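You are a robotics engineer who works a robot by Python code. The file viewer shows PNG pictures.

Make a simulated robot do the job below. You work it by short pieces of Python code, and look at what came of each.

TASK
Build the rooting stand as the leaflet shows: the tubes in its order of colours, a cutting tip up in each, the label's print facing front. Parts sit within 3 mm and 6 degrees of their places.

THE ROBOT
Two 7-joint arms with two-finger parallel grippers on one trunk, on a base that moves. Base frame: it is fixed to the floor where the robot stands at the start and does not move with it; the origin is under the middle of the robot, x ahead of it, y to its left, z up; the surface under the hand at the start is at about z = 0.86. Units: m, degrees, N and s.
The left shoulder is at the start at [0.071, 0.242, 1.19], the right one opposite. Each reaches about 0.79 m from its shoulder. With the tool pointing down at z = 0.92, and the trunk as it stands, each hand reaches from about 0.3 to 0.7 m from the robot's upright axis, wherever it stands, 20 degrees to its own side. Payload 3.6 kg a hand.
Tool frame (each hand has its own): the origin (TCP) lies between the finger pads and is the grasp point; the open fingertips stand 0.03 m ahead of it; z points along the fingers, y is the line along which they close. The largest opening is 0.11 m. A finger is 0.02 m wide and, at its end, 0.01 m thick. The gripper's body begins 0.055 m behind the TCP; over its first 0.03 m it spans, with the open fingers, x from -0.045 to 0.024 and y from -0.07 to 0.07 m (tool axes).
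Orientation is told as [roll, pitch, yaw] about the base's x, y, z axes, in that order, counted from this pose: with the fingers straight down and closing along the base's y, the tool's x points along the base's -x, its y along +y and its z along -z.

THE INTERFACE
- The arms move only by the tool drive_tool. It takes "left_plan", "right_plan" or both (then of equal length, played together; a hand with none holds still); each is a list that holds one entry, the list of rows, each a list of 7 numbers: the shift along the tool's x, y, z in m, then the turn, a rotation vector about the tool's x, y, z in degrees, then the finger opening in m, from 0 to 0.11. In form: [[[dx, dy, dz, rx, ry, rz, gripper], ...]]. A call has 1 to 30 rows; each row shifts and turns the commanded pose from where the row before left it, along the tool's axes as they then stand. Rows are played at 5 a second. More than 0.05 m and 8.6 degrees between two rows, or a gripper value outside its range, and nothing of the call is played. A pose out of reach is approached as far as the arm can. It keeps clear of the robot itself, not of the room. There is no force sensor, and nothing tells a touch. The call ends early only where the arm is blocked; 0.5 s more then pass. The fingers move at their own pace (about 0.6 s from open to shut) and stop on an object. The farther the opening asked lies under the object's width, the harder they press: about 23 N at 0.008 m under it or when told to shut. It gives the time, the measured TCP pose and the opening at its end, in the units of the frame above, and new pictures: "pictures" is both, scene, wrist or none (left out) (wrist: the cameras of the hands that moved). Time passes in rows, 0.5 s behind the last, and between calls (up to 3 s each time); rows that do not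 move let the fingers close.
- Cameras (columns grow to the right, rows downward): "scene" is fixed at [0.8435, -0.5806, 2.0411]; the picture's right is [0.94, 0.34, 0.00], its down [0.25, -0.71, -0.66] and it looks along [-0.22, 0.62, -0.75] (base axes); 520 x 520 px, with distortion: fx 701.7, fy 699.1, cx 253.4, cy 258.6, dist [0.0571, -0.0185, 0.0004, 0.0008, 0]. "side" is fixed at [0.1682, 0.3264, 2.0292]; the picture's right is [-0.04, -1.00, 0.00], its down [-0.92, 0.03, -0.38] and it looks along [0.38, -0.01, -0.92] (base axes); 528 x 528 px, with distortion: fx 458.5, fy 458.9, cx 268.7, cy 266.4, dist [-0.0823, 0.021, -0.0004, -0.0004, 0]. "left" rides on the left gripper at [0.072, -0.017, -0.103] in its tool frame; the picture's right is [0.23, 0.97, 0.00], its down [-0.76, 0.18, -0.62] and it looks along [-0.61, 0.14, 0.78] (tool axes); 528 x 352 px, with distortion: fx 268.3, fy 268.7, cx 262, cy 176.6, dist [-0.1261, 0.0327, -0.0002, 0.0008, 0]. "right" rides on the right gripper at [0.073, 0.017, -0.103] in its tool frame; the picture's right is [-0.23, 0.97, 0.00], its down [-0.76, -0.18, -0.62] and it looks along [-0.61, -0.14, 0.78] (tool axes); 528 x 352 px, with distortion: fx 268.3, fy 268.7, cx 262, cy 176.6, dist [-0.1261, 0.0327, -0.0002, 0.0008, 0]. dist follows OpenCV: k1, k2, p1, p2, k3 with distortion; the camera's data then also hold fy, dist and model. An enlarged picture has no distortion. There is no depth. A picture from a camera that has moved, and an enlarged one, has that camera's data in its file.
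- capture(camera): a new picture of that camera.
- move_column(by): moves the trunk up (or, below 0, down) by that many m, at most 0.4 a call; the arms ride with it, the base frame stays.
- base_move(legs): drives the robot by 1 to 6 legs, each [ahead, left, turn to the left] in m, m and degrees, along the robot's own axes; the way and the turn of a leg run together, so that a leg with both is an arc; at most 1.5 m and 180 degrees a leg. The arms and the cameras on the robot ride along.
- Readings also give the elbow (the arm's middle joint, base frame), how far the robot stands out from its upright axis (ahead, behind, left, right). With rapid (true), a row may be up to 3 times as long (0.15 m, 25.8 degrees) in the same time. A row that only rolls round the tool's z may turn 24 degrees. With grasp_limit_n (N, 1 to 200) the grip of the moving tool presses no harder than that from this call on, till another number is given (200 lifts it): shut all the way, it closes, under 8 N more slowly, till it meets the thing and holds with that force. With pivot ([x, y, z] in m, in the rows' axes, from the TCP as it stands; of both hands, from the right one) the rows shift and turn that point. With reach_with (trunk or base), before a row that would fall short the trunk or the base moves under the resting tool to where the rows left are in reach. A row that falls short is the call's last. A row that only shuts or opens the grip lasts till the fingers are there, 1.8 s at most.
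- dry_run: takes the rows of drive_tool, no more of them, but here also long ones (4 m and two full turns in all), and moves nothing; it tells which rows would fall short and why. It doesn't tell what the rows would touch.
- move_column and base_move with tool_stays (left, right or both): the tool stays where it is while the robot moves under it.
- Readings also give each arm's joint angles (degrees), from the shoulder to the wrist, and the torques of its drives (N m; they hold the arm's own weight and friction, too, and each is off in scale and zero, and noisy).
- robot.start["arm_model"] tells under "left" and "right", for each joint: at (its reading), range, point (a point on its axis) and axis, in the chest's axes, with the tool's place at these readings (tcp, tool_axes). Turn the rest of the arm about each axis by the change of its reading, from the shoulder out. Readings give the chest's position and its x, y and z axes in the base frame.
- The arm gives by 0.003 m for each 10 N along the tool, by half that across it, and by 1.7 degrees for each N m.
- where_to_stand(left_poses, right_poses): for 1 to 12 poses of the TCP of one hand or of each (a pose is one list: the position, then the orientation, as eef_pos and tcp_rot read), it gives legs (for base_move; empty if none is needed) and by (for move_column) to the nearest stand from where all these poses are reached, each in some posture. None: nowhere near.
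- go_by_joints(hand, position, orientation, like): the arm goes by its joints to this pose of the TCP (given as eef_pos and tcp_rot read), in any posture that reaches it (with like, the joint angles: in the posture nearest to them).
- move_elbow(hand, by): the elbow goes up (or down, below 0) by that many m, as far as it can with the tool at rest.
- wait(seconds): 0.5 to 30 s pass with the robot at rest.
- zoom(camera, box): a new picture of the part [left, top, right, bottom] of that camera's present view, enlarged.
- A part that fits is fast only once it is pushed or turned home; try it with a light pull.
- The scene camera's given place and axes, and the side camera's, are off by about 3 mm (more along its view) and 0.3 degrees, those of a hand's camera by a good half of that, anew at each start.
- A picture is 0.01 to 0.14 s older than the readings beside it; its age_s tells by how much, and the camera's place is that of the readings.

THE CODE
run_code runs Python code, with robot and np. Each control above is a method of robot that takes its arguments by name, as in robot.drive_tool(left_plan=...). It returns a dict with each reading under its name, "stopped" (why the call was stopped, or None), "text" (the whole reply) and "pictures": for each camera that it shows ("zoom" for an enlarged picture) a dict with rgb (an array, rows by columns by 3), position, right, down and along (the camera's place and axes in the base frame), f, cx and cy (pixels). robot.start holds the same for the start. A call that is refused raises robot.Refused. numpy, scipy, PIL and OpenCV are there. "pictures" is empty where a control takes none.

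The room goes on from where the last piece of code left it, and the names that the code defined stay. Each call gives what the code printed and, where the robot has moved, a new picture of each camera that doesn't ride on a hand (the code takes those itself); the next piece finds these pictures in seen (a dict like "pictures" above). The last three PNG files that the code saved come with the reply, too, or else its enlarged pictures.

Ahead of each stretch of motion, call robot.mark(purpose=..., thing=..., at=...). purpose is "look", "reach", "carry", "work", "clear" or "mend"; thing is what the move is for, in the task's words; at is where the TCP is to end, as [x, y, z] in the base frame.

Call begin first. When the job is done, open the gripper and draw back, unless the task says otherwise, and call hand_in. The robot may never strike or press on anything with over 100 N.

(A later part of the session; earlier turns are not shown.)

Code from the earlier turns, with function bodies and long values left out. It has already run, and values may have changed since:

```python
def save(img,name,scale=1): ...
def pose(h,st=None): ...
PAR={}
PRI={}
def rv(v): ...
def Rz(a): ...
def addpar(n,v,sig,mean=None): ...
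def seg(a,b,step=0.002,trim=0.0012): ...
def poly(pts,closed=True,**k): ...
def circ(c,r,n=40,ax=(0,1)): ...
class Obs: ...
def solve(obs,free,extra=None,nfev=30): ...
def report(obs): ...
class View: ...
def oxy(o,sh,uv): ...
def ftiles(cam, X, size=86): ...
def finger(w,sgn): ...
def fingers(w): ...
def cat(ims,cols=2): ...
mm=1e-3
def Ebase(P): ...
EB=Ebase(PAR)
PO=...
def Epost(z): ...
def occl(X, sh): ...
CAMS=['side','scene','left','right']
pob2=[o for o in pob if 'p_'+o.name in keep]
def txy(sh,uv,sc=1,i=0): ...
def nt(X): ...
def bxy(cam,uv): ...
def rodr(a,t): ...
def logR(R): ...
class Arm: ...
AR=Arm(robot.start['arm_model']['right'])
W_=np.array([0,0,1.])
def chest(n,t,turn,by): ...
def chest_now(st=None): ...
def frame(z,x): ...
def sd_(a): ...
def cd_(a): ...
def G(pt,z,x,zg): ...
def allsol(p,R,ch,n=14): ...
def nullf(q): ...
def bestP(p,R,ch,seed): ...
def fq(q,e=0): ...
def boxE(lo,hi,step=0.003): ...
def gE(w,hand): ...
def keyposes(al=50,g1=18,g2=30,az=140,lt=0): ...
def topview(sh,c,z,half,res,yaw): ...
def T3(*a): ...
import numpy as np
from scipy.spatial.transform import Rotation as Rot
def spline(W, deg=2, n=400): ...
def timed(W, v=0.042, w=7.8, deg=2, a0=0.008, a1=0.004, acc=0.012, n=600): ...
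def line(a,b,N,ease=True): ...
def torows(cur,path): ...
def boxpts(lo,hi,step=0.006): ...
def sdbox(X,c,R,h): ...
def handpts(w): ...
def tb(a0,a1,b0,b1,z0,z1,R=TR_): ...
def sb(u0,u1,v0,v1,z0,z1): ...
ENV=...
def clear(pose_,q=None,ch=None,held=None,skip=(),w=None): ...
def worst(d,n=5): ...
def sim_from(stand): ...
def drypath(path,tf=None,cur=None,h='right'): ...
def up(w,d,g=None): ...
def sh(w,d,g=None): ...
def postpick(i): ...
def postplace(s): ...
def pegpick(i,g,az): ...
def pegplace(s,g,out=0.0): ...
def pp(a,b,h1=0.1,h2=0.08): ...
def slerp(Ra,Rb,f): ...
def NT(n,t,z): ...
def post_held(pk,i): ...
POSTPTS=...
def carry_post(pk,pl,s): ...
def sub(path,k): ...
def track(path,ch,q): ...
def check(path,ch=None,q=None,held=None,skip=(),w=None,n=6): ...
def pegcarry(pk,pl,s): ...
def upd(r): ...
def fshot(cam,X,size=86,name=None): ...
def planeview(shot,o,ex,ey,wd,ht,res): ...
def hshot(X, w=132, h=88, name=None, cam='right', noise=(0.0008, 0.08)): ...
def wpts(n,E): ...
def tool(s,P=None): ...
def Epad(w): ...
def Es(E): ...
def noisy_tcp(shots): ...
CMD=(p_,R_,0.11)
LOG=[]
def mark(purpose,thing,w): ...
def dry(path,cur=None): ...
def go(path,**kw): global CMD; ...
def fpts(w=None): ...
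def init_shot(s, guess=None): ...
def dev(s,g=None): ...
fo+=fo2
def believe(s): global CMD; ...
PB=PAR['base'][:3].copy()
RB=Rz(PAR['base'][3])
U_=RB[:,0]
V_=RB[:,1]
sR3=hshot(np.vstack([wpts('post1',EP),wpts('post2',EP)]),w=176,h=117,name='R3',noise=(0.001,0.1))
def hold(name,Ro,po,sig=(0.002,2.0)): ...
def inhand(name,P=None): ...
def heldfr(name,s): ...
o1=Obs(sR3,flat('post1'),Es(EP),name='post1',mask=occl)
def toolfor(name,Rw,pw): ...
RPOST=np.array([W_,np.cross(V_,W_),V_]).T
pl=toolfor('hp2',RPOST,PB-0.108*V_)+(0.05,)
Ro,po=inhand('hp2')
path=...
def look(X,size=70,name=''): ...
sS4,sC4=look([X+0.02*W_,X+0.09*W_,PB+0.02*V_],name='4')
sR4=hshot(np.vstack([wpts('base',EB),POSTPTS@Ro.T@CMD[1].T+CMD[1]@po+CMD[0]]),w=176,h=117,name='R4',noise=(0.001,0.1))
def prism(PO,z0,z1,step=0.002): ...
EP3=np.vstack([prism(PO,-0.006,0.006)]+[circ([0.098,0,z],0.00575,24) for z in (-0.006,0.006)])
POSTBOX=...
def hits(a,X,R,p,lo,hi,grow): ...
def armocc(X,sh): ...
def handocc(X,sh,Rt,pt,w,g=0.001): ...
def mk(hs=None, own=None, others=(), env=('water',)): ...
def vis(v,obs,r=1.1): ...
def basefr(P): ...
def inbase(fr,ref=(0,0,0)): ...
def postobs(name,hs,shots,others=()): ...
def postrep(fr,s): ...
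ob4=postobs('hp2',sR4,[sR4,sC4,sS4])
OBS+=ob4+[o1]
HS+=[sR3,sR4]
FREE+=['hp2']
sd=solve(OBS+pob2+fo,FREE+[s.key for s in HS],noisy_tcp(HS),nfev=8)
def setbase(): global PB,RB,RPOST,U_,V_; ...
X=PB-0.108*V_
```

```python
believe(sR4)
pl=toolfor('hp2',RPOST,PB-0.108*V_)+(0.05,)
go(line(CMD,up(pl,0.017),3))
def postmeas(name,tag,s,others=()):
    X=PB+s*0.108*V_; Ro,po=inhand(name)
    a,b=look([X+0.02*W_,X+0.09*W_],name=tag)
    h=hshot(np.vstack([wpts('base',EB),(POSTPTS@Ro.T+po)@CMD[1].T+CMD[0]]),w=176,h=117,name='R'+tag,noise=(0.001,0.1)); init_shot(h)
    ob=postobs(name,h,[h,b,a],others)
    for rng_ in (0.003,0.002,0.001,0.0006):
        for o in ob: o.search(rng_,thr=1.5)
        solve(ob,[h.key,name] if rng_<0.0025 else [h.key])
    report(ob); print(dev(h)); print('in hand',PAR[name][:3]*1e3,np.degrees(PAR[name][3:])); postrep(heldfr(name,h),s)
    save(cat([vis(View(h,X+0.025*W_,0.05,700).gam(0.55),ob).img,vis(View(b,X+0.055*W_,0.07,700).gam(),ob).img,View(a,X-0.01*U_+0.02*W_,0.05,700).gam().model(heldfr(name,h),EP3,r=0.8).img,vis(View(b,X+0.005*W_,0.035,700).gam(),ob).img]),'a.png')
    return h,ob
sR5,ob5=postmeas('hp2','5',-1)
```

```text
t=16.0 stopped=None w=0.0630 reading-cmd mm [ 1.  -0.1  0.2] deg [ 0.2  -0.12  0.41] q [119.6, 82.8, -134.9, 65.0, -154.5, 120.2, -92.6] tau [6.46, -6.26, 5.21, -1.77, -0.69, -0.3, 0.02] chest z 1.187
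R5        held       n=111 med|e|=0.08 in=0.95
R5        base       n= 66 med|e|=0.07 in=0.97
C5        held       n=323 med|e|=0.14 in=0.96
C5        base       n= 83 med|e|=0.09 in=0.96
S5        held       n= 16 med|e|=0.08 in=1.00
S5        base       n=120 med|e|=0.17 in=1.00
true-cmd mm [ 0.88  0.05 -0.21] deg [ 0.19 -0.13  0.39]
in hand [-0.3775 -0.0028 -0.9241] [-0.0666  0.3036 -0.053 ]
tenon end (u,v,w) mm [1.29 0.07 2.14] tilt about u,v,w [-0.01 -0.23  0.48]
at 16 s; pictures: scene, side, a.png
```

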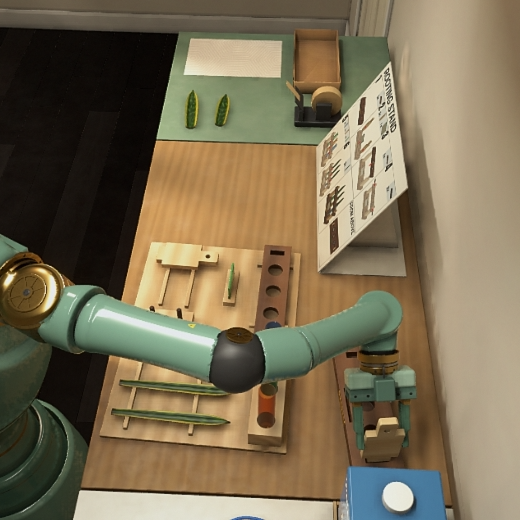

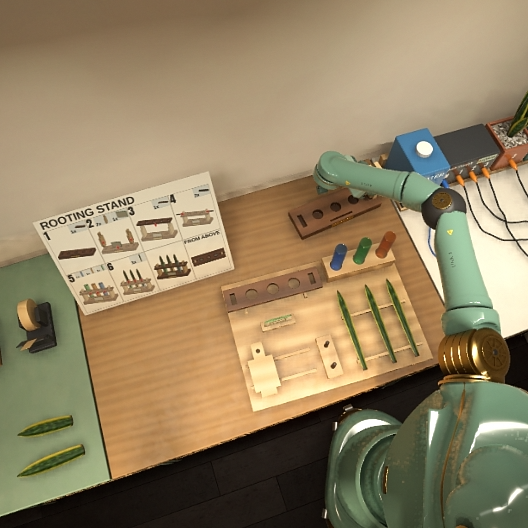

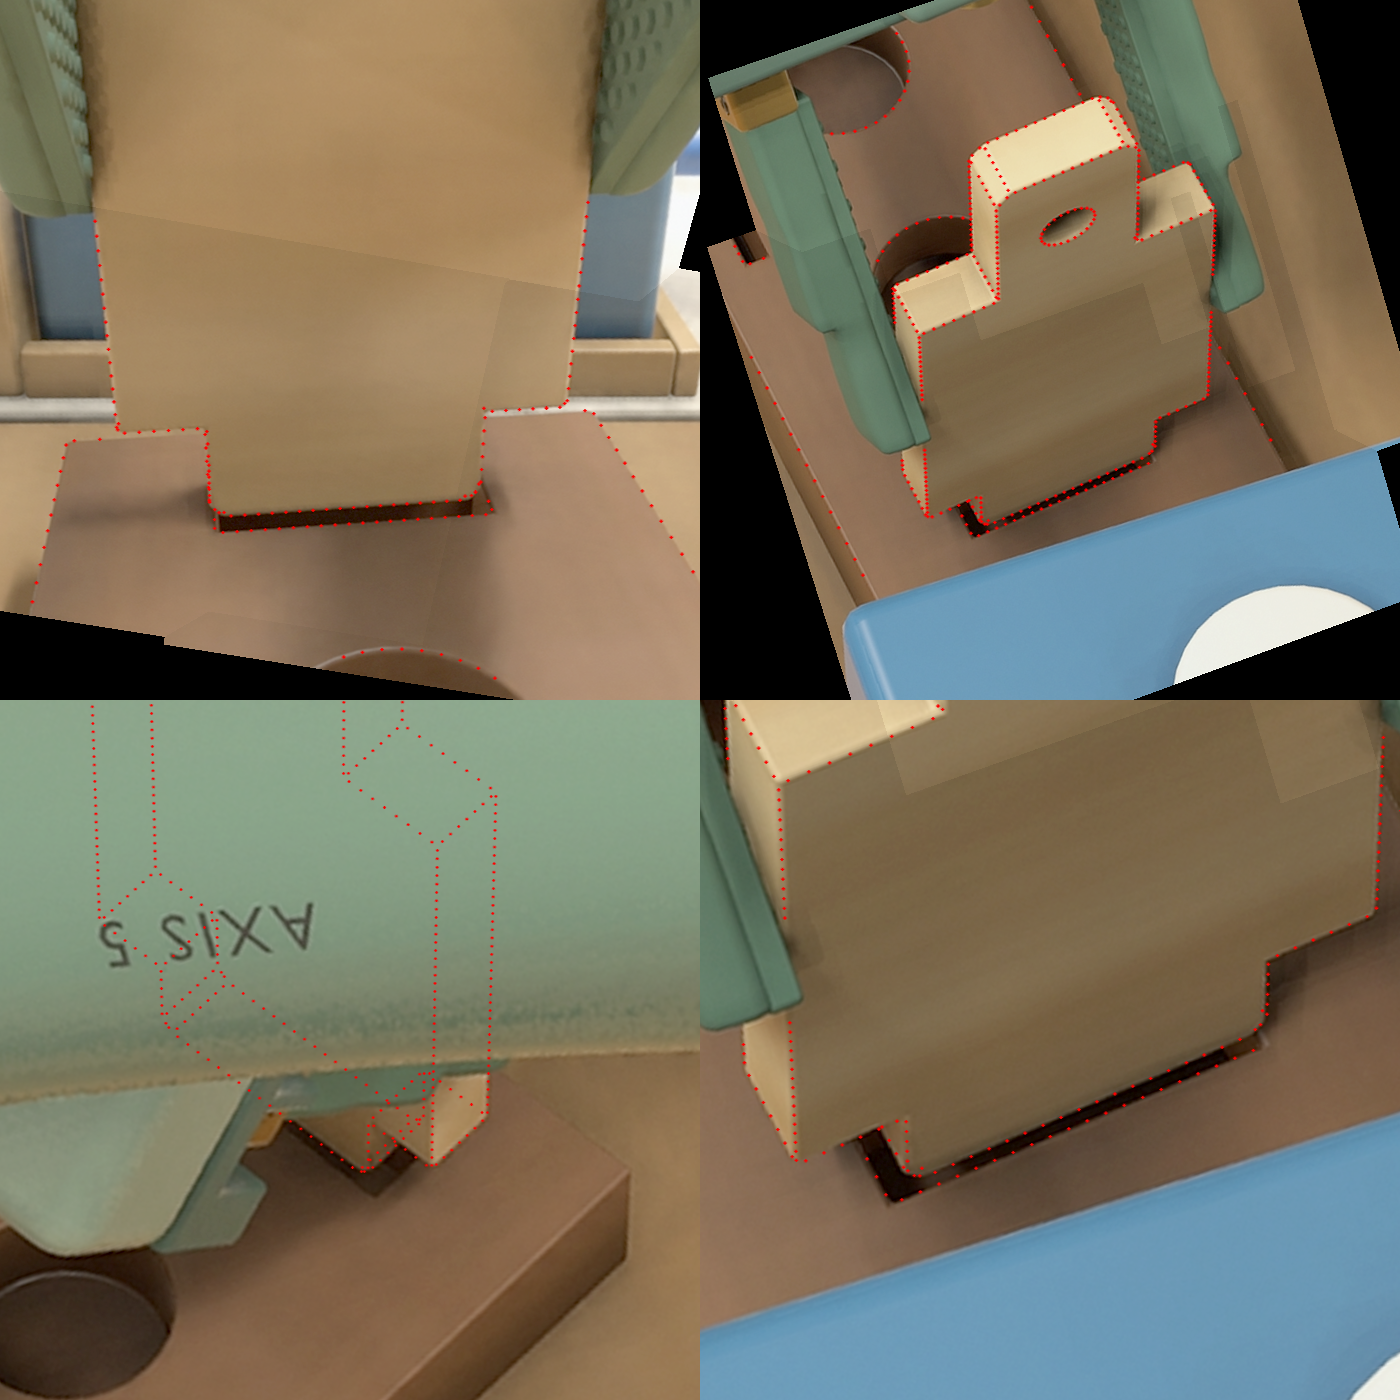

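```python
believe(sR5)
pl=toolfor('hp2',RPOST,PB-0.108*V_+0.0002*U_)+(0.05,)
go([up(pl,0.016),up(pl,0.0135),up(pl,0.011)])
sR6,ob6=postmeas('hp2','6',-1)
```

```text
t=17.1 stopped=None w=0.0630 reading-cmd mm [ 0.2 -1.3  0.7] deg [-0.14  0.09 -0.16] q [118.1, 82.3, -134.8, 64.3, -152.8, 119.2, -91.4] tau [7.22, -5.69, 4.45, -1.58, -0.51, -0.03, 0.03] chest z 1.187
R6        held       n= 68 med|e|=0.18 in=0.96
R6        base       n= 70 med|e|=0.08 in=0.97
C6        held       n=232 med|e|=0.23 in=0.78
C6        base       n= 60 med|e|=0.13 in=0.95
S6        held       n= 14 med|e|=0.27 in=0.79
S6        base       n=114 med|e|=0.24 in=1.00
true-cmd mm [-0.35 -1.1   0.54] deg [ 0.01 -0.01 -0.15]
in hand [-2.5446 -0.1173 -2.3374] [-0.4062  1.4468  0.0332]
tenon end (u,v,w) mm [-0.36 -0.19 -0.99] tilt about u,v,w [ 1.14 -0.32  0.03]
at 17 s; pictures: scene, side, a.png
```

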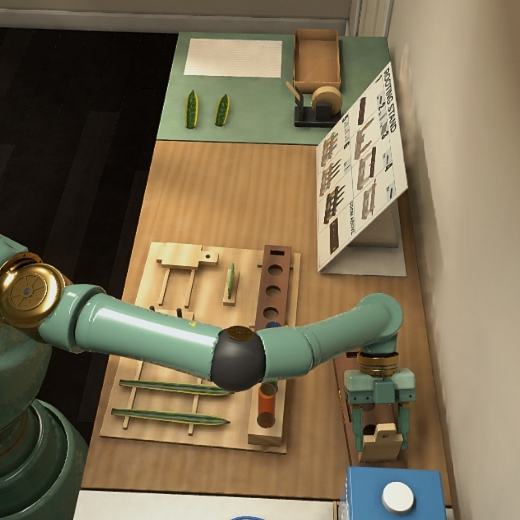

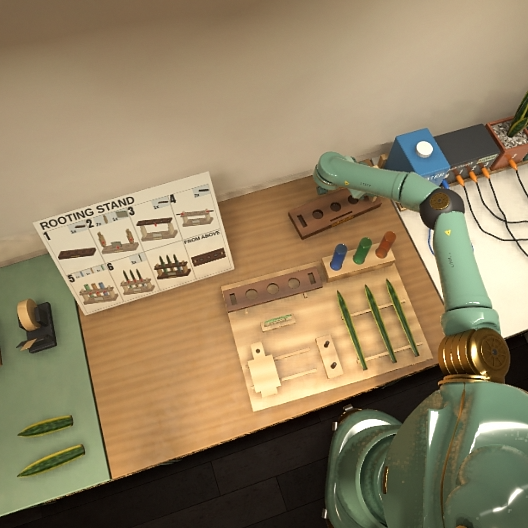

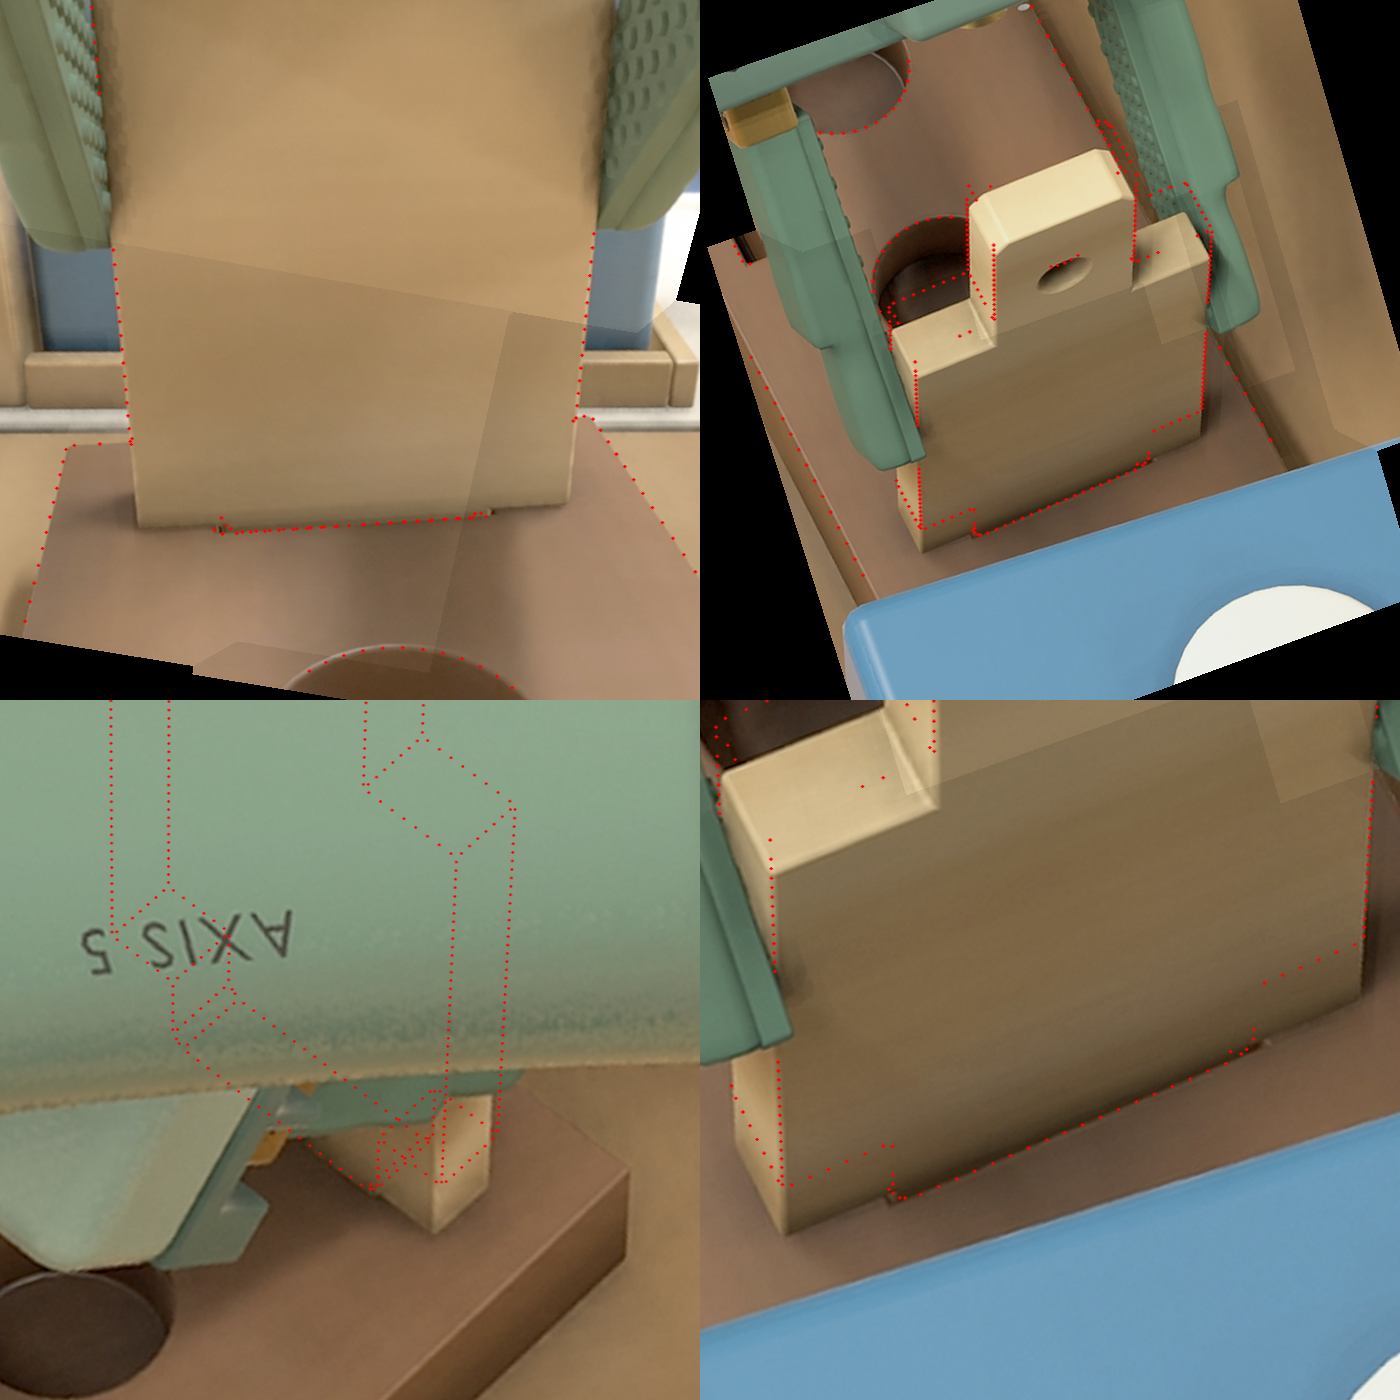

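```python
def standfr(name):
    # a part of the stand: nominal place in the base's frame, then a small offset about its origin
    def f(P):
        Rb,pb=basefr(P); Rn,pn=NOM[name]; d=P[name]; return Rb@rv(d[3:])@Rn,pb+Rb@(pn+d[:3])
    return f
NOM={}
def place(name,Rn,pn,sig=(0.003,3)):
    NOM[name]=(np.array(Rn,float),np.array(pn,float)); addpar(name,np.zeros(6),[sig[0]]*3+[np.radians(sig[1])]*3)
RPn=np.array([[0,0,1],[1,0,0],[0,1,0]],float).T
place('rpost',RPn,[0,-0.108,0])
EP3s=EP3[EP3[:,0]>0.0005]
sh6=[o.shot for o in ob6[::2]]; fr=standfr('rpost')
ob=[]
for s in sh6:
    ob+=[Obs(s,fr,Es(EP3s),name='rpost',mask=mk(sR6,(fr,POSTBOX))),Obs(s,basefr,Es(EB),name='base',mask=mk(sR6,None,[(fr,POSTBOX)]))]
for rng_ in (0.002,0.001,0.0006):
    for o in ob: o.search(rng_,thr=1.5)
    sd=solve(ob,['n_R6','rpost'])
report(ob); print(dev(sR6)); print(PAR['rpost'][:3]*1e3,np.degrees(PAR['rpost'][3:]),sd['rpost'][:3]*1e3)
X=PB-0.108*V_
save(cat([vis(View(sh6[0],X+0.025*W_,0.05,800).gam(0.55),ob).img,vis(View(sh6[1],X+0.055*W_,0.07,800).gam(),ob).img]),'a.png')
save(cat([View(sh6[0],X+0.02*U_+0.006*V_,0.015,700).gam(0.55).img,View(sh6[0],X-0.02*U_+0.006*V_,0.015,700).gam(0.55).img]),'b.png')
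```

```text
R6        rpost      n=102 med|e|=0.09 in=0.85
R6        base       n= 68 med|e|=0.08 in=0.99
C6        rpost      n=264 med|e|=0.14 in=0.94
C6        base       n= 61 med|e|=0.12 in=0.95
S6        base       n=114 med|e|=0.24 in=1.00
true-cmd mm [-0.13 -0.8   0.64] deg [-0.1   0.1  -0.14]
[-0.3001  0.1438  0.737 ] [ 0.7545  0.0391 -0.2329] [0.0859 0.2095 0.1123]
at 17 s; pictures: a.png, b.png
```

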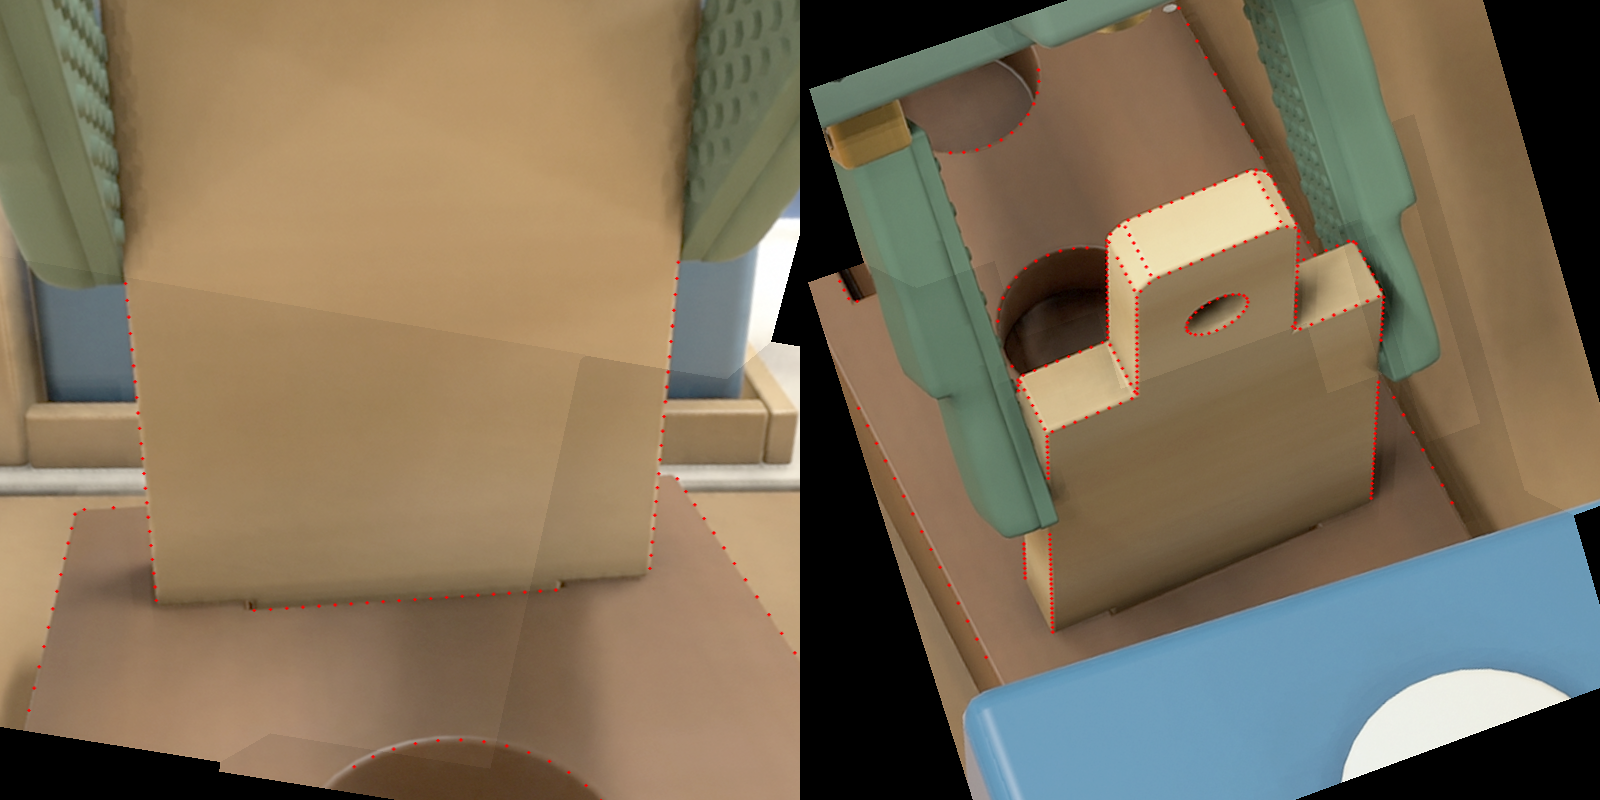

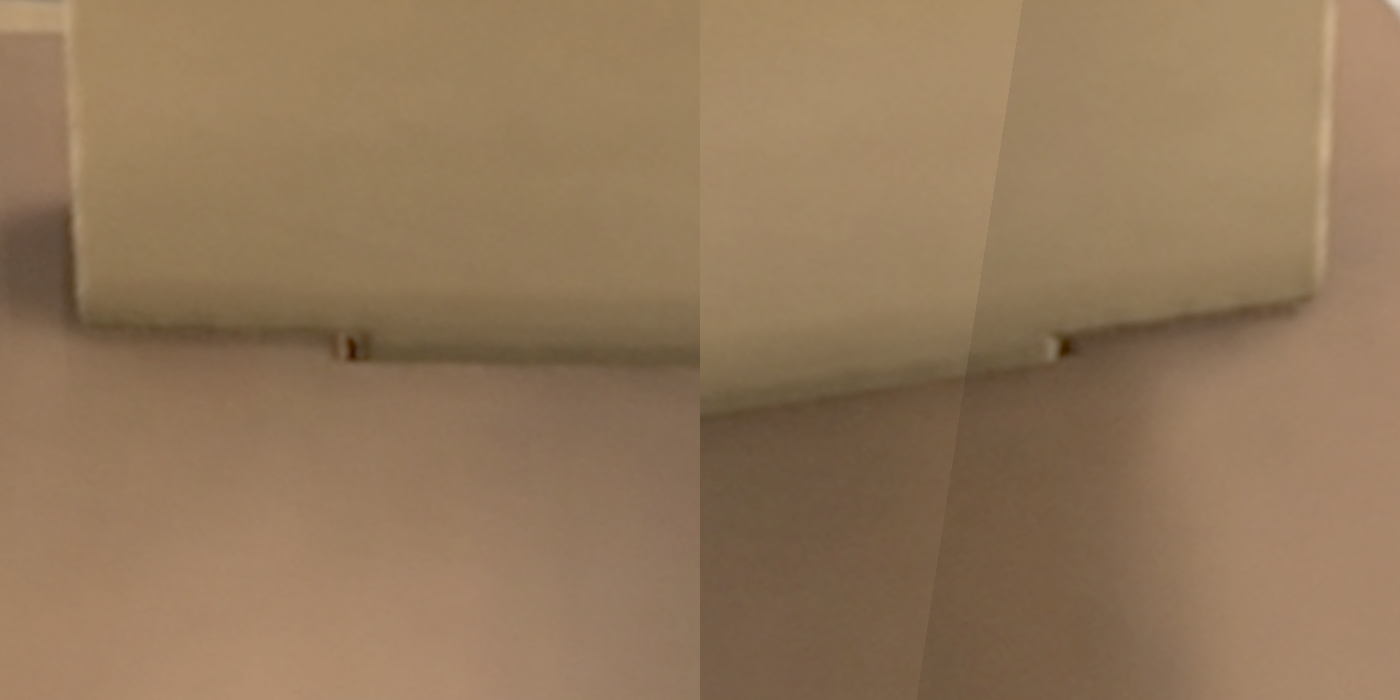

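```python
print([repr(l[0][2]) for l in LOG])
def torows(cur,path):
    rows=[]; p,R=cur[:2]
    for p1,R1,g in path:
        rows.append([float(x) for x in np.r_[R.T@(p1-p),Rot.from_matrix(R.T@R1).as_rotvec(degrees=True)]]+[round(float(g),4)]); p,R=p1,R1
    return rows
believe(sR6); NEUT=CMD
tg=sh(CMD,0.0006*V_-0.0025*W_)
mark('work','post',tg); go(line(CMD,tg,2))
def seatmeas(name,tag,s,others=(),show=True):
    X=PB+s*0.108*V_; fr=standfr(name)
    a,b=look([X+0.02*W_,X+0.09*W_,PB-s*0.06*V_],name=tag)
    h=hshot(np.vstack([wpts('base',EB),POSTPTS@RPOST.T+X]),w=176,h=117,name='R'+tag,noise=(0.001,0.1)); init_shot(h); ob=[]
    for s_ in (h,b,a):
        ob+=[Obs(s_,fr,Es(EP3s),name=name,mask=mk(h,(fr,POSTBOX),others)),Obs(s_,basefr,Es(EB),name='base',mask=mk(h,None,[(fr,POSTBOX)]+list(others)))]
    for rng_ in (0.003,0.002,0.001,0.0006):
        for o in ob: o.search(rng_,thr=1.5)
        solve(ob,[h.key,name])
    report(ob); print(dev(h)); print(name,PAR[name][:3]*1e3,np.degrees(PAR[name][3:]))
    save(cat([vis(View(h,X+0.025*W_,0.05,700).gam(0.55),ob).img,vis(View(b,X+0.055*W_,0.07,700).gam(),ob).img,View(h,X+0.02*U_+0.006*V_,0.015,700).gam(0.55).img,vis(View(a,X+0.04*W_,0.08,700).gam(),ob).img]),'a.png')
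    return h,ob
sR7,ob7=seatmeas('rpost','7',-1)
```

```text
['0.074', '0.05', '0.05', '0.05', '0.05']
t=17.6 stopped=None w=0.0630 reading-cmd mm [ 0.4 -0.6  0.8] deg [-0.2  -0.16 -0.05] q [117.3, 81.8, -134.7, 63.7, -151.8, 118.5, -91.0] tau [6.79, -5.72, 4.74, -1.16, -0.24, -0.43, 0.0] chest z 1.1871
R7        rpost      n= 98 med|e|=0.09 in=0.84
R7        base       n= 53 med|e|=0.06 in=1.00
C7        rpost      n=266 med|e|=0.13 in=0.93
C7        base       n=126 med|e|=0.16 in=0.87
S7        base       n=310 med|e|=0.14 in=0.94
true-cmd mm [ 0.11 -0.12  1.17] deg [-0.06 -0.08 -0.1 ]
rpost [-0.1975  0.3883  0.7739] [ 0.5806 -0.0536 -0.1414]
at 18 s; pictures: scene, side, a.png
```

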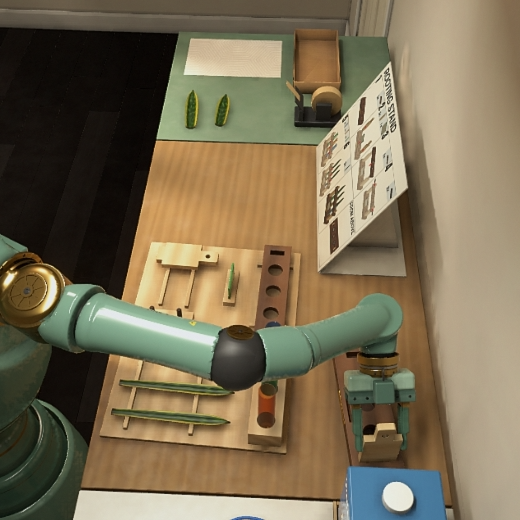

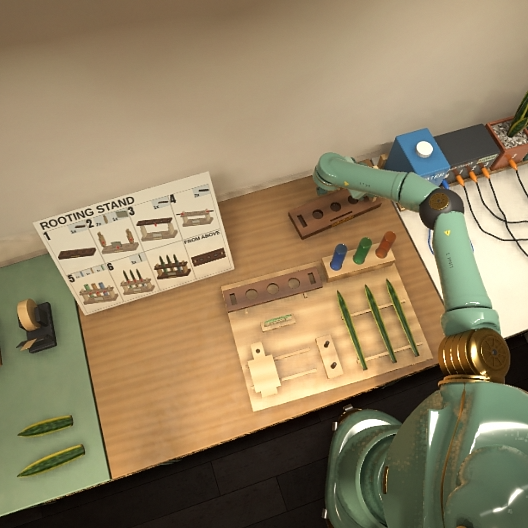

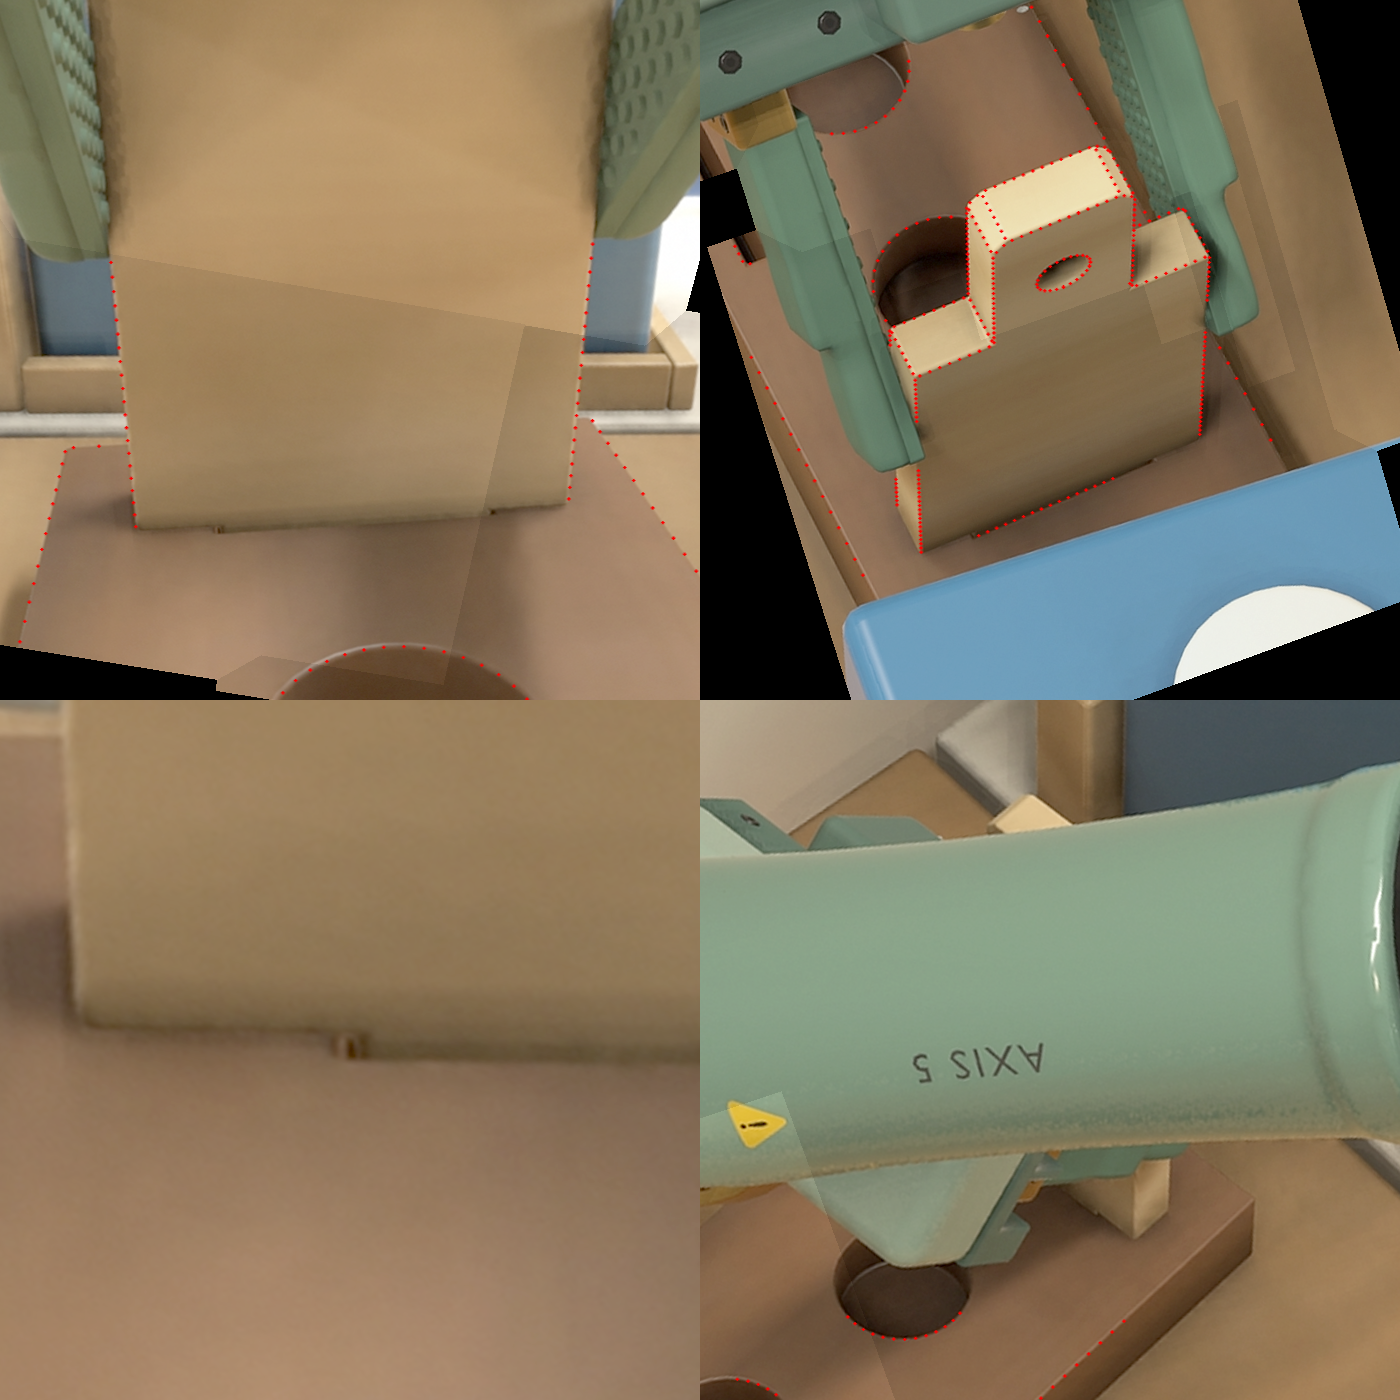

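```python
tg=up(CMD,0.0045)
go(line(CMD,tg,2))
sR8,ob8=seatmeas('rpost','8',-1)
for s in (sR6,sR7,sR8): print(((tool(s)[1]-PB)@RB*1e3).round(2))
```

```text
t=18.4 stopped=None w=0.0630 reading-cmd mm [-0.2  0.8  0.7] deg [-0.02 -0.08  0.25] q [118.6, 82.3, -134.7, 64.3, -153.4, 119.9, -92.2] tau [7.98, -6.12, 5.03, -1.34, -0.51, -0.1, -0.07] chest z 1.187
R8        rpost      n= 98 med|e|=0.08 in=0.84
R8        base       n= 47 med|e|=0.06 in=0.98
C8        rpost      n=263 med|e|=0.13 in=0.90
C8        base       n=131 med|e|=0.13 in=0.95
S8        base       n=317 med|e|=0.18 in=0.98
true-cmd mm [0.13 0.27 0.91] deg [ 0.05 -0.12  0.12]
rpost [0.0987 1.0211 4.9486] [ 0.6781 -0.095   0.1114]
[ -0.14 -91.33  70.32]
[ -0.08 -90.88  68.99]
[  0.08 -90.53  73.23]
at 18 s; pictures: scene, side, a.png
```

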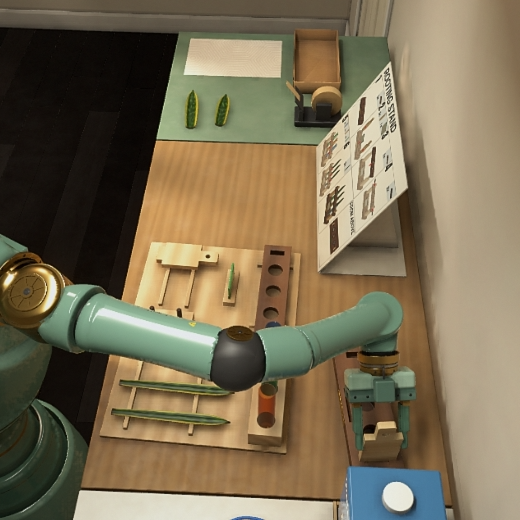

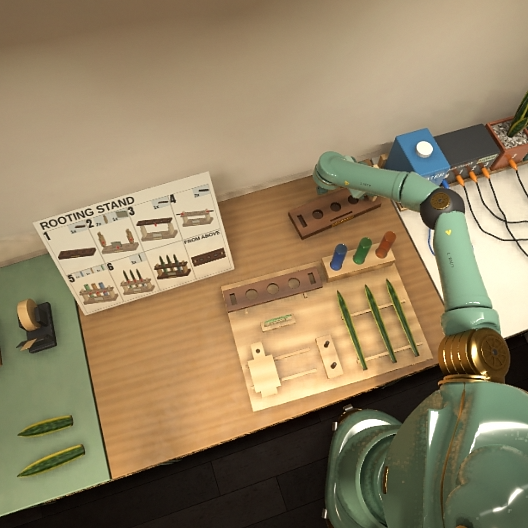

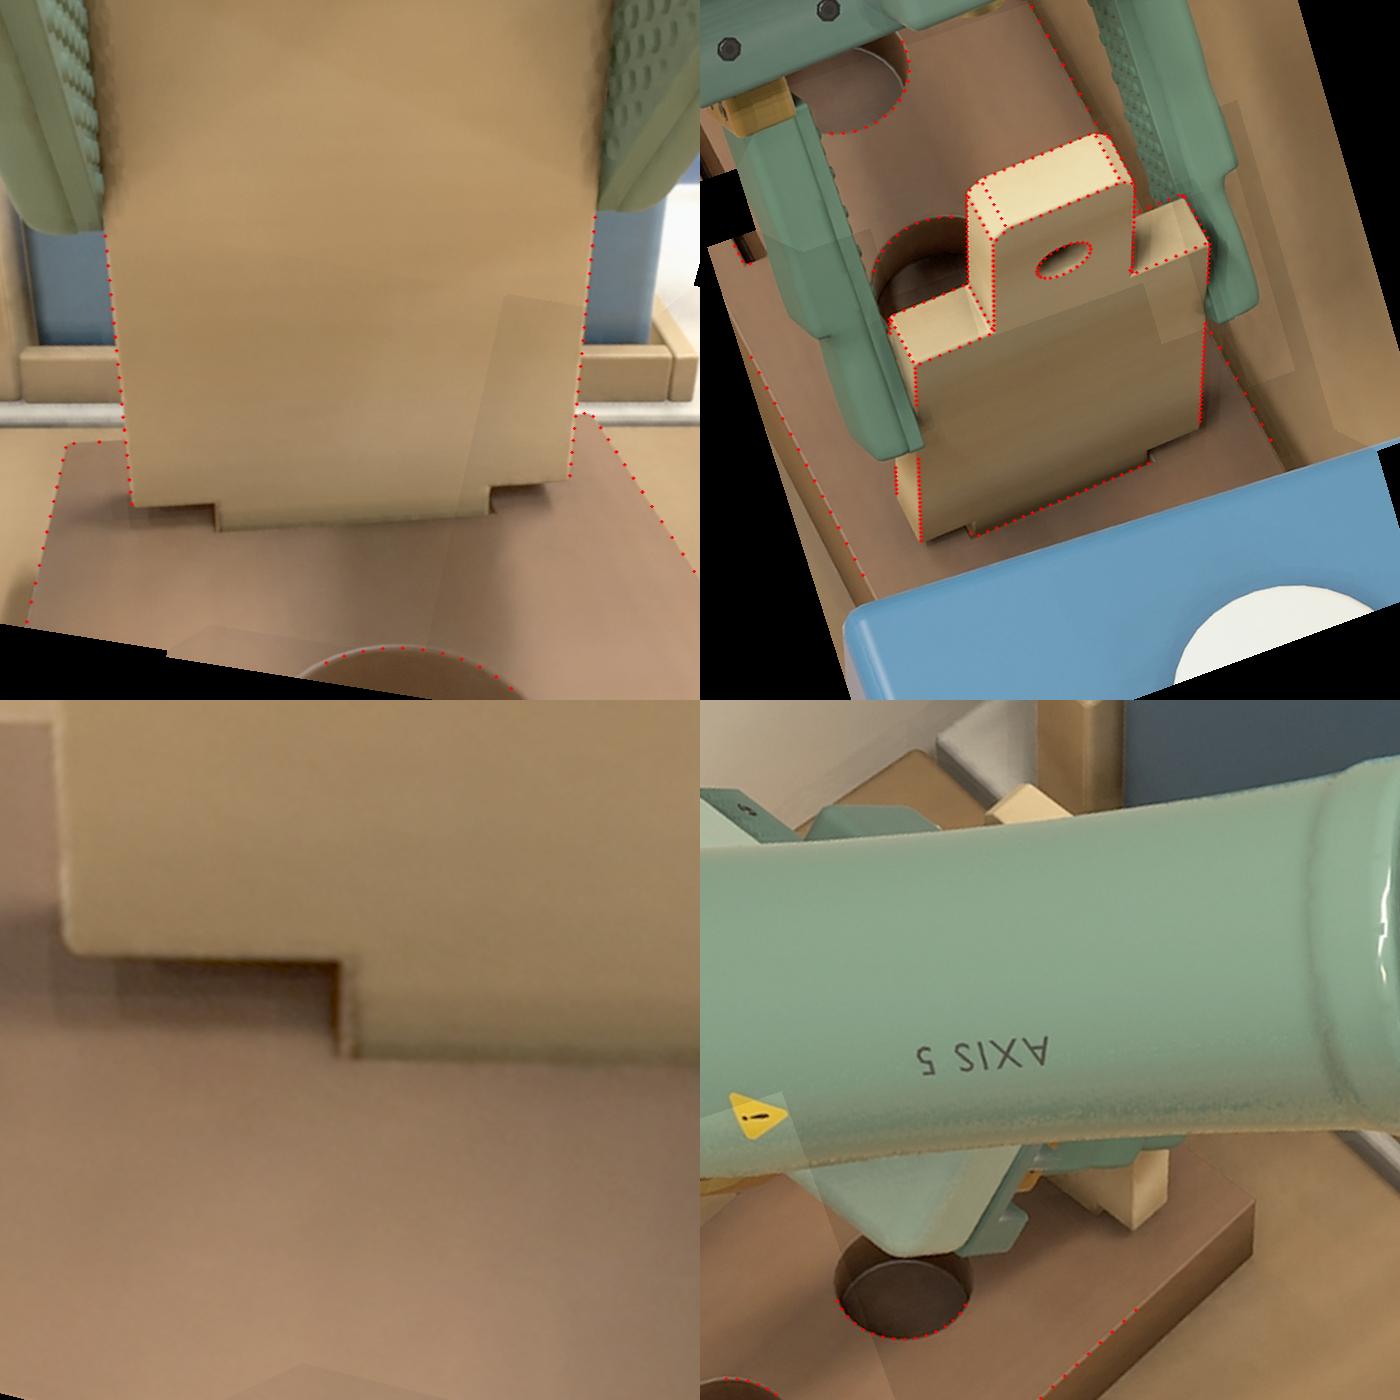

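```python
believe(sR8)
tg=sh(CMD,-0.0004*V_-0.009*W_,0.0)
go([(CMD[0],CMD[1],0.0)]+line((CMD[0],CMD[1],0.0),tg,3))
PAR['rpost'][2]=0.0005
sR9,ob9=seatmeas('rpost','9',-1)
for s in (sR8,sR9): print(((tool(s)[1]-PB)@RB*1e3).round(2))
```

```text
t=19.6 stopped=None w=0.0630 reading-cmd mm [-0.4  1.9  4. ] deg [-0.6  -0.26 -0.09] q [116.5, 81.4, -134.6, 63.6, -151.7, 118.3, -90.6] tau [4.42, -3.67, 2.88, 1.0, 1.73, 0.38, 0.04] chest z 1.1866
R9        rpost      n= 98 med|e|=0.08 in=0.83
R9        base       n= 53 med|e|=0.05 in=1.00
C9        rpost      n=265 med|e|=0.13 in=0.88
C9        base       n=132 med|e|=0.22 in=0.87
S9        base       n=300 med|e|=0.16 in=0.96
true-cmd mm [-1.1   1.08  4.74] deg [-0.47 -0.44  0.02]
rpost [-0.2213  1.4353  0.8954] [ 0.2851 -0.3271  0.2383]
[  0.08 -90.53  73.23]
[ -0.51 -89.51  68.96]
at 20 s; pictures: scene, side, a.png
```

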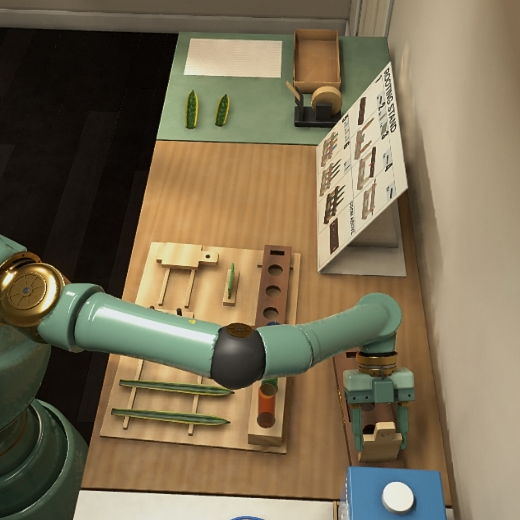

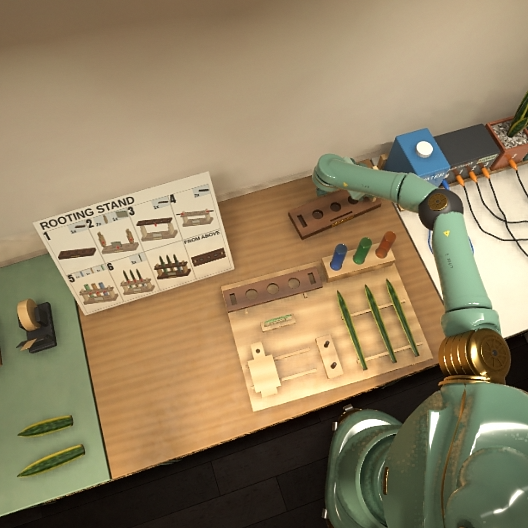

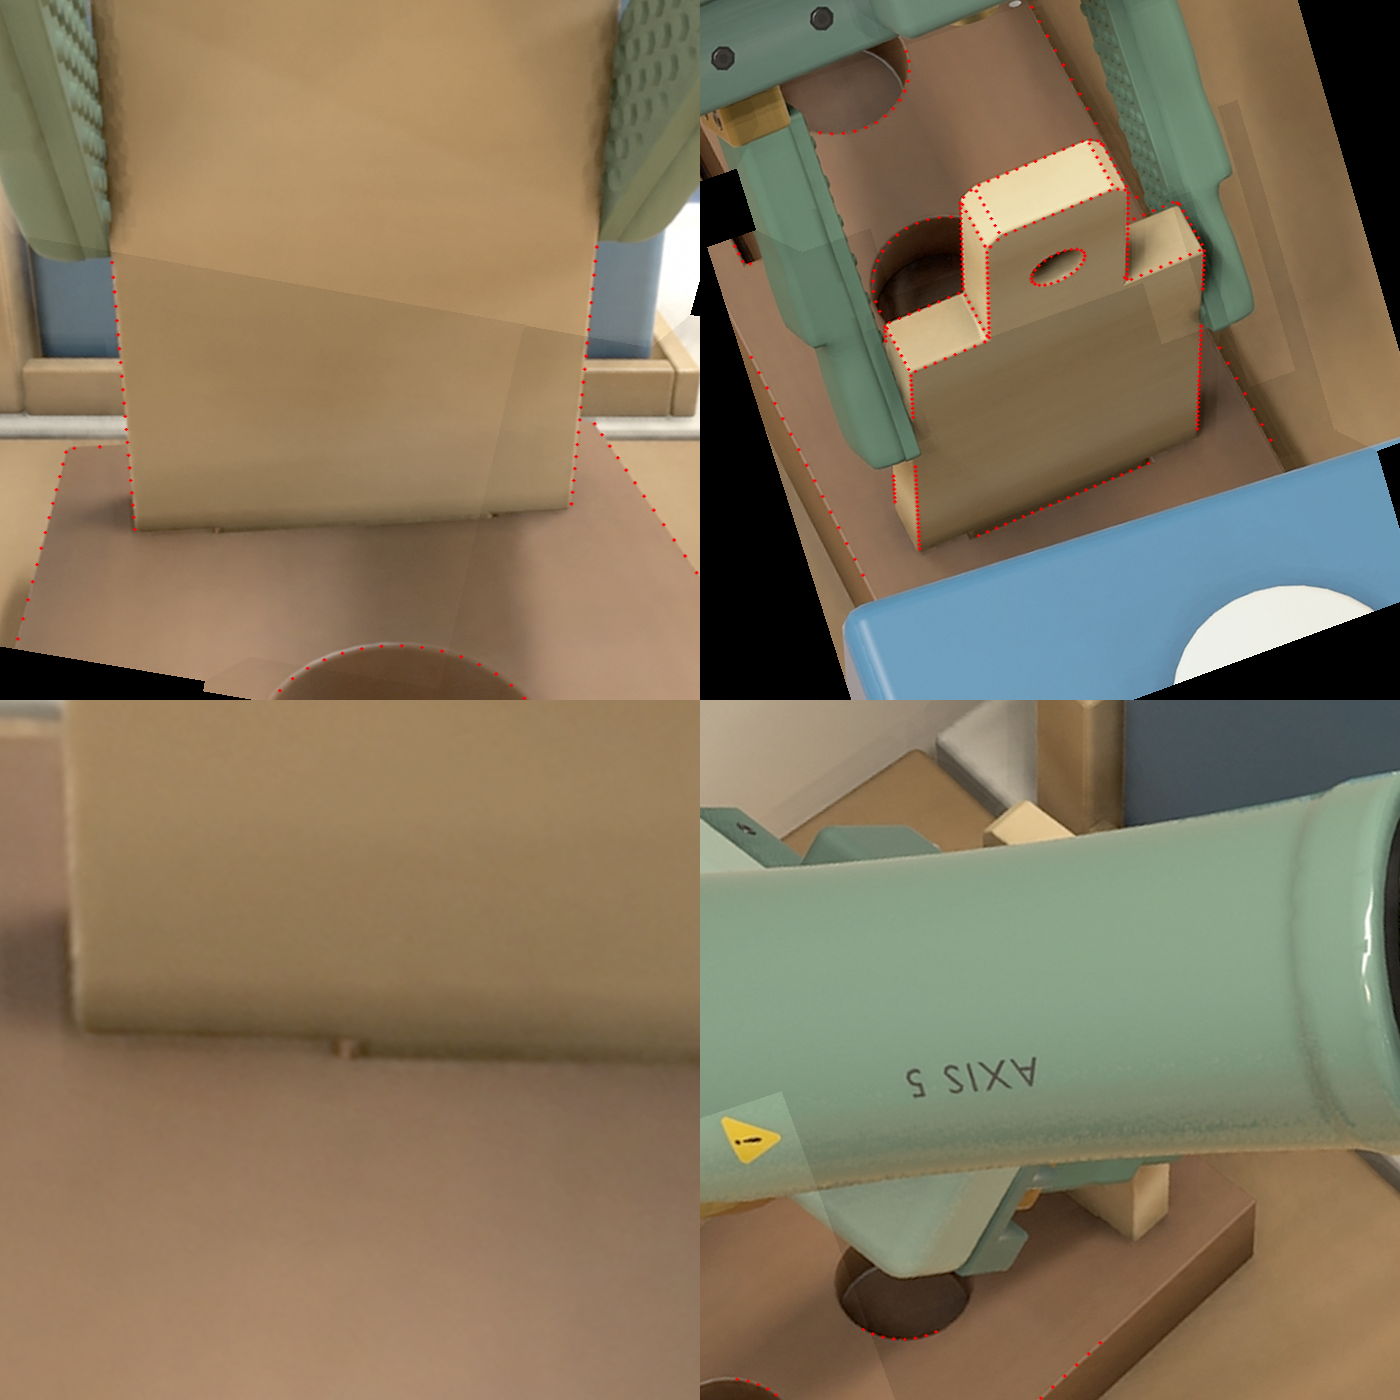

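```python
def basecheck(ob,keepit=False):
    b0=PAR['base'].copy(); o=[x for x in ob if x.name=='base' and x.shot.cam in('side','scene')]
    PRI['base']=(b0.copy(),np.array([.003,.003,.0003,2]))
    for r_ in (0.001,0.0006):
        for x in o: x.search(r_,thr=1.5)
        solve(o,['base'])
    d=PAR['base']-b0; print('plate shift uvw mm',(d[:3]@RB*1e3).round(2),'yaw',d[3].round(3))
    if not keepit: PAR['base']=b0
for ob in (ob7,ob8,ob9): basecheck(ob)
```

```text
plate shift uvw mm [ 0.17  0.03 -0.13] yaw 0.008
plate shift uvw mm [ 0.02  0.1  -0.17] yaw -0.071
plate shift uvw mm [-0.1   0.13 -0.15] yaw -0.103
at 20 s; pictures: none, as the robot has not moved
```

```python
tg=sh(CMD,0.007*W_-0.0004*V_)
go(line(CMD,tg,2))
PAR['rpost'][2]=0.002
sR10,ob10=seatmeas('rpost','10',-1)
for s in (sR9,sR10): print(((tool(s)[1]-PB)@RB*1e3).round(2))
basecheck(ob10)
```

```text
t=20.3 stopped=None w=0.0630 reading-cmd mm [-1.4  0.4 -3. ] deg [ 0.15  0.29 -0.21] q [117.5, 82.1, -134.4, 64.0, -152.4, 119.0, -91.4] tau [6.75, -5.64, 4.8, -1.74, -0.55, -0.23, -0.03] chest z 1.187
R10       rpost      n= 99 med|e|=0.11 in=0.90
R10       base       n= 52 med|e|=0.07 in=1.00
C10       rpost      n=263 med|e|=0.14 in=0.87
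C10       base       n=129 med|e|=0.23 in=0.88
S10       base       n=310 med|e|=0.16 in=0.96
true-cmd mm [-0.62  0.89 -1.73] deg [ 0.04 -0.17 -0.19]
rpost [0.0215 1.5742 1.2758] [ 0.9104 -0.3323  0.2543]
[ -0.51 -89.51  68.96]
[ -0.14 -90.27  69.49]
plate shift uvw mm [-0.1   0.16 -0.14] yaw -0.106
at 20 s; pictures: scene, side, a.png
```

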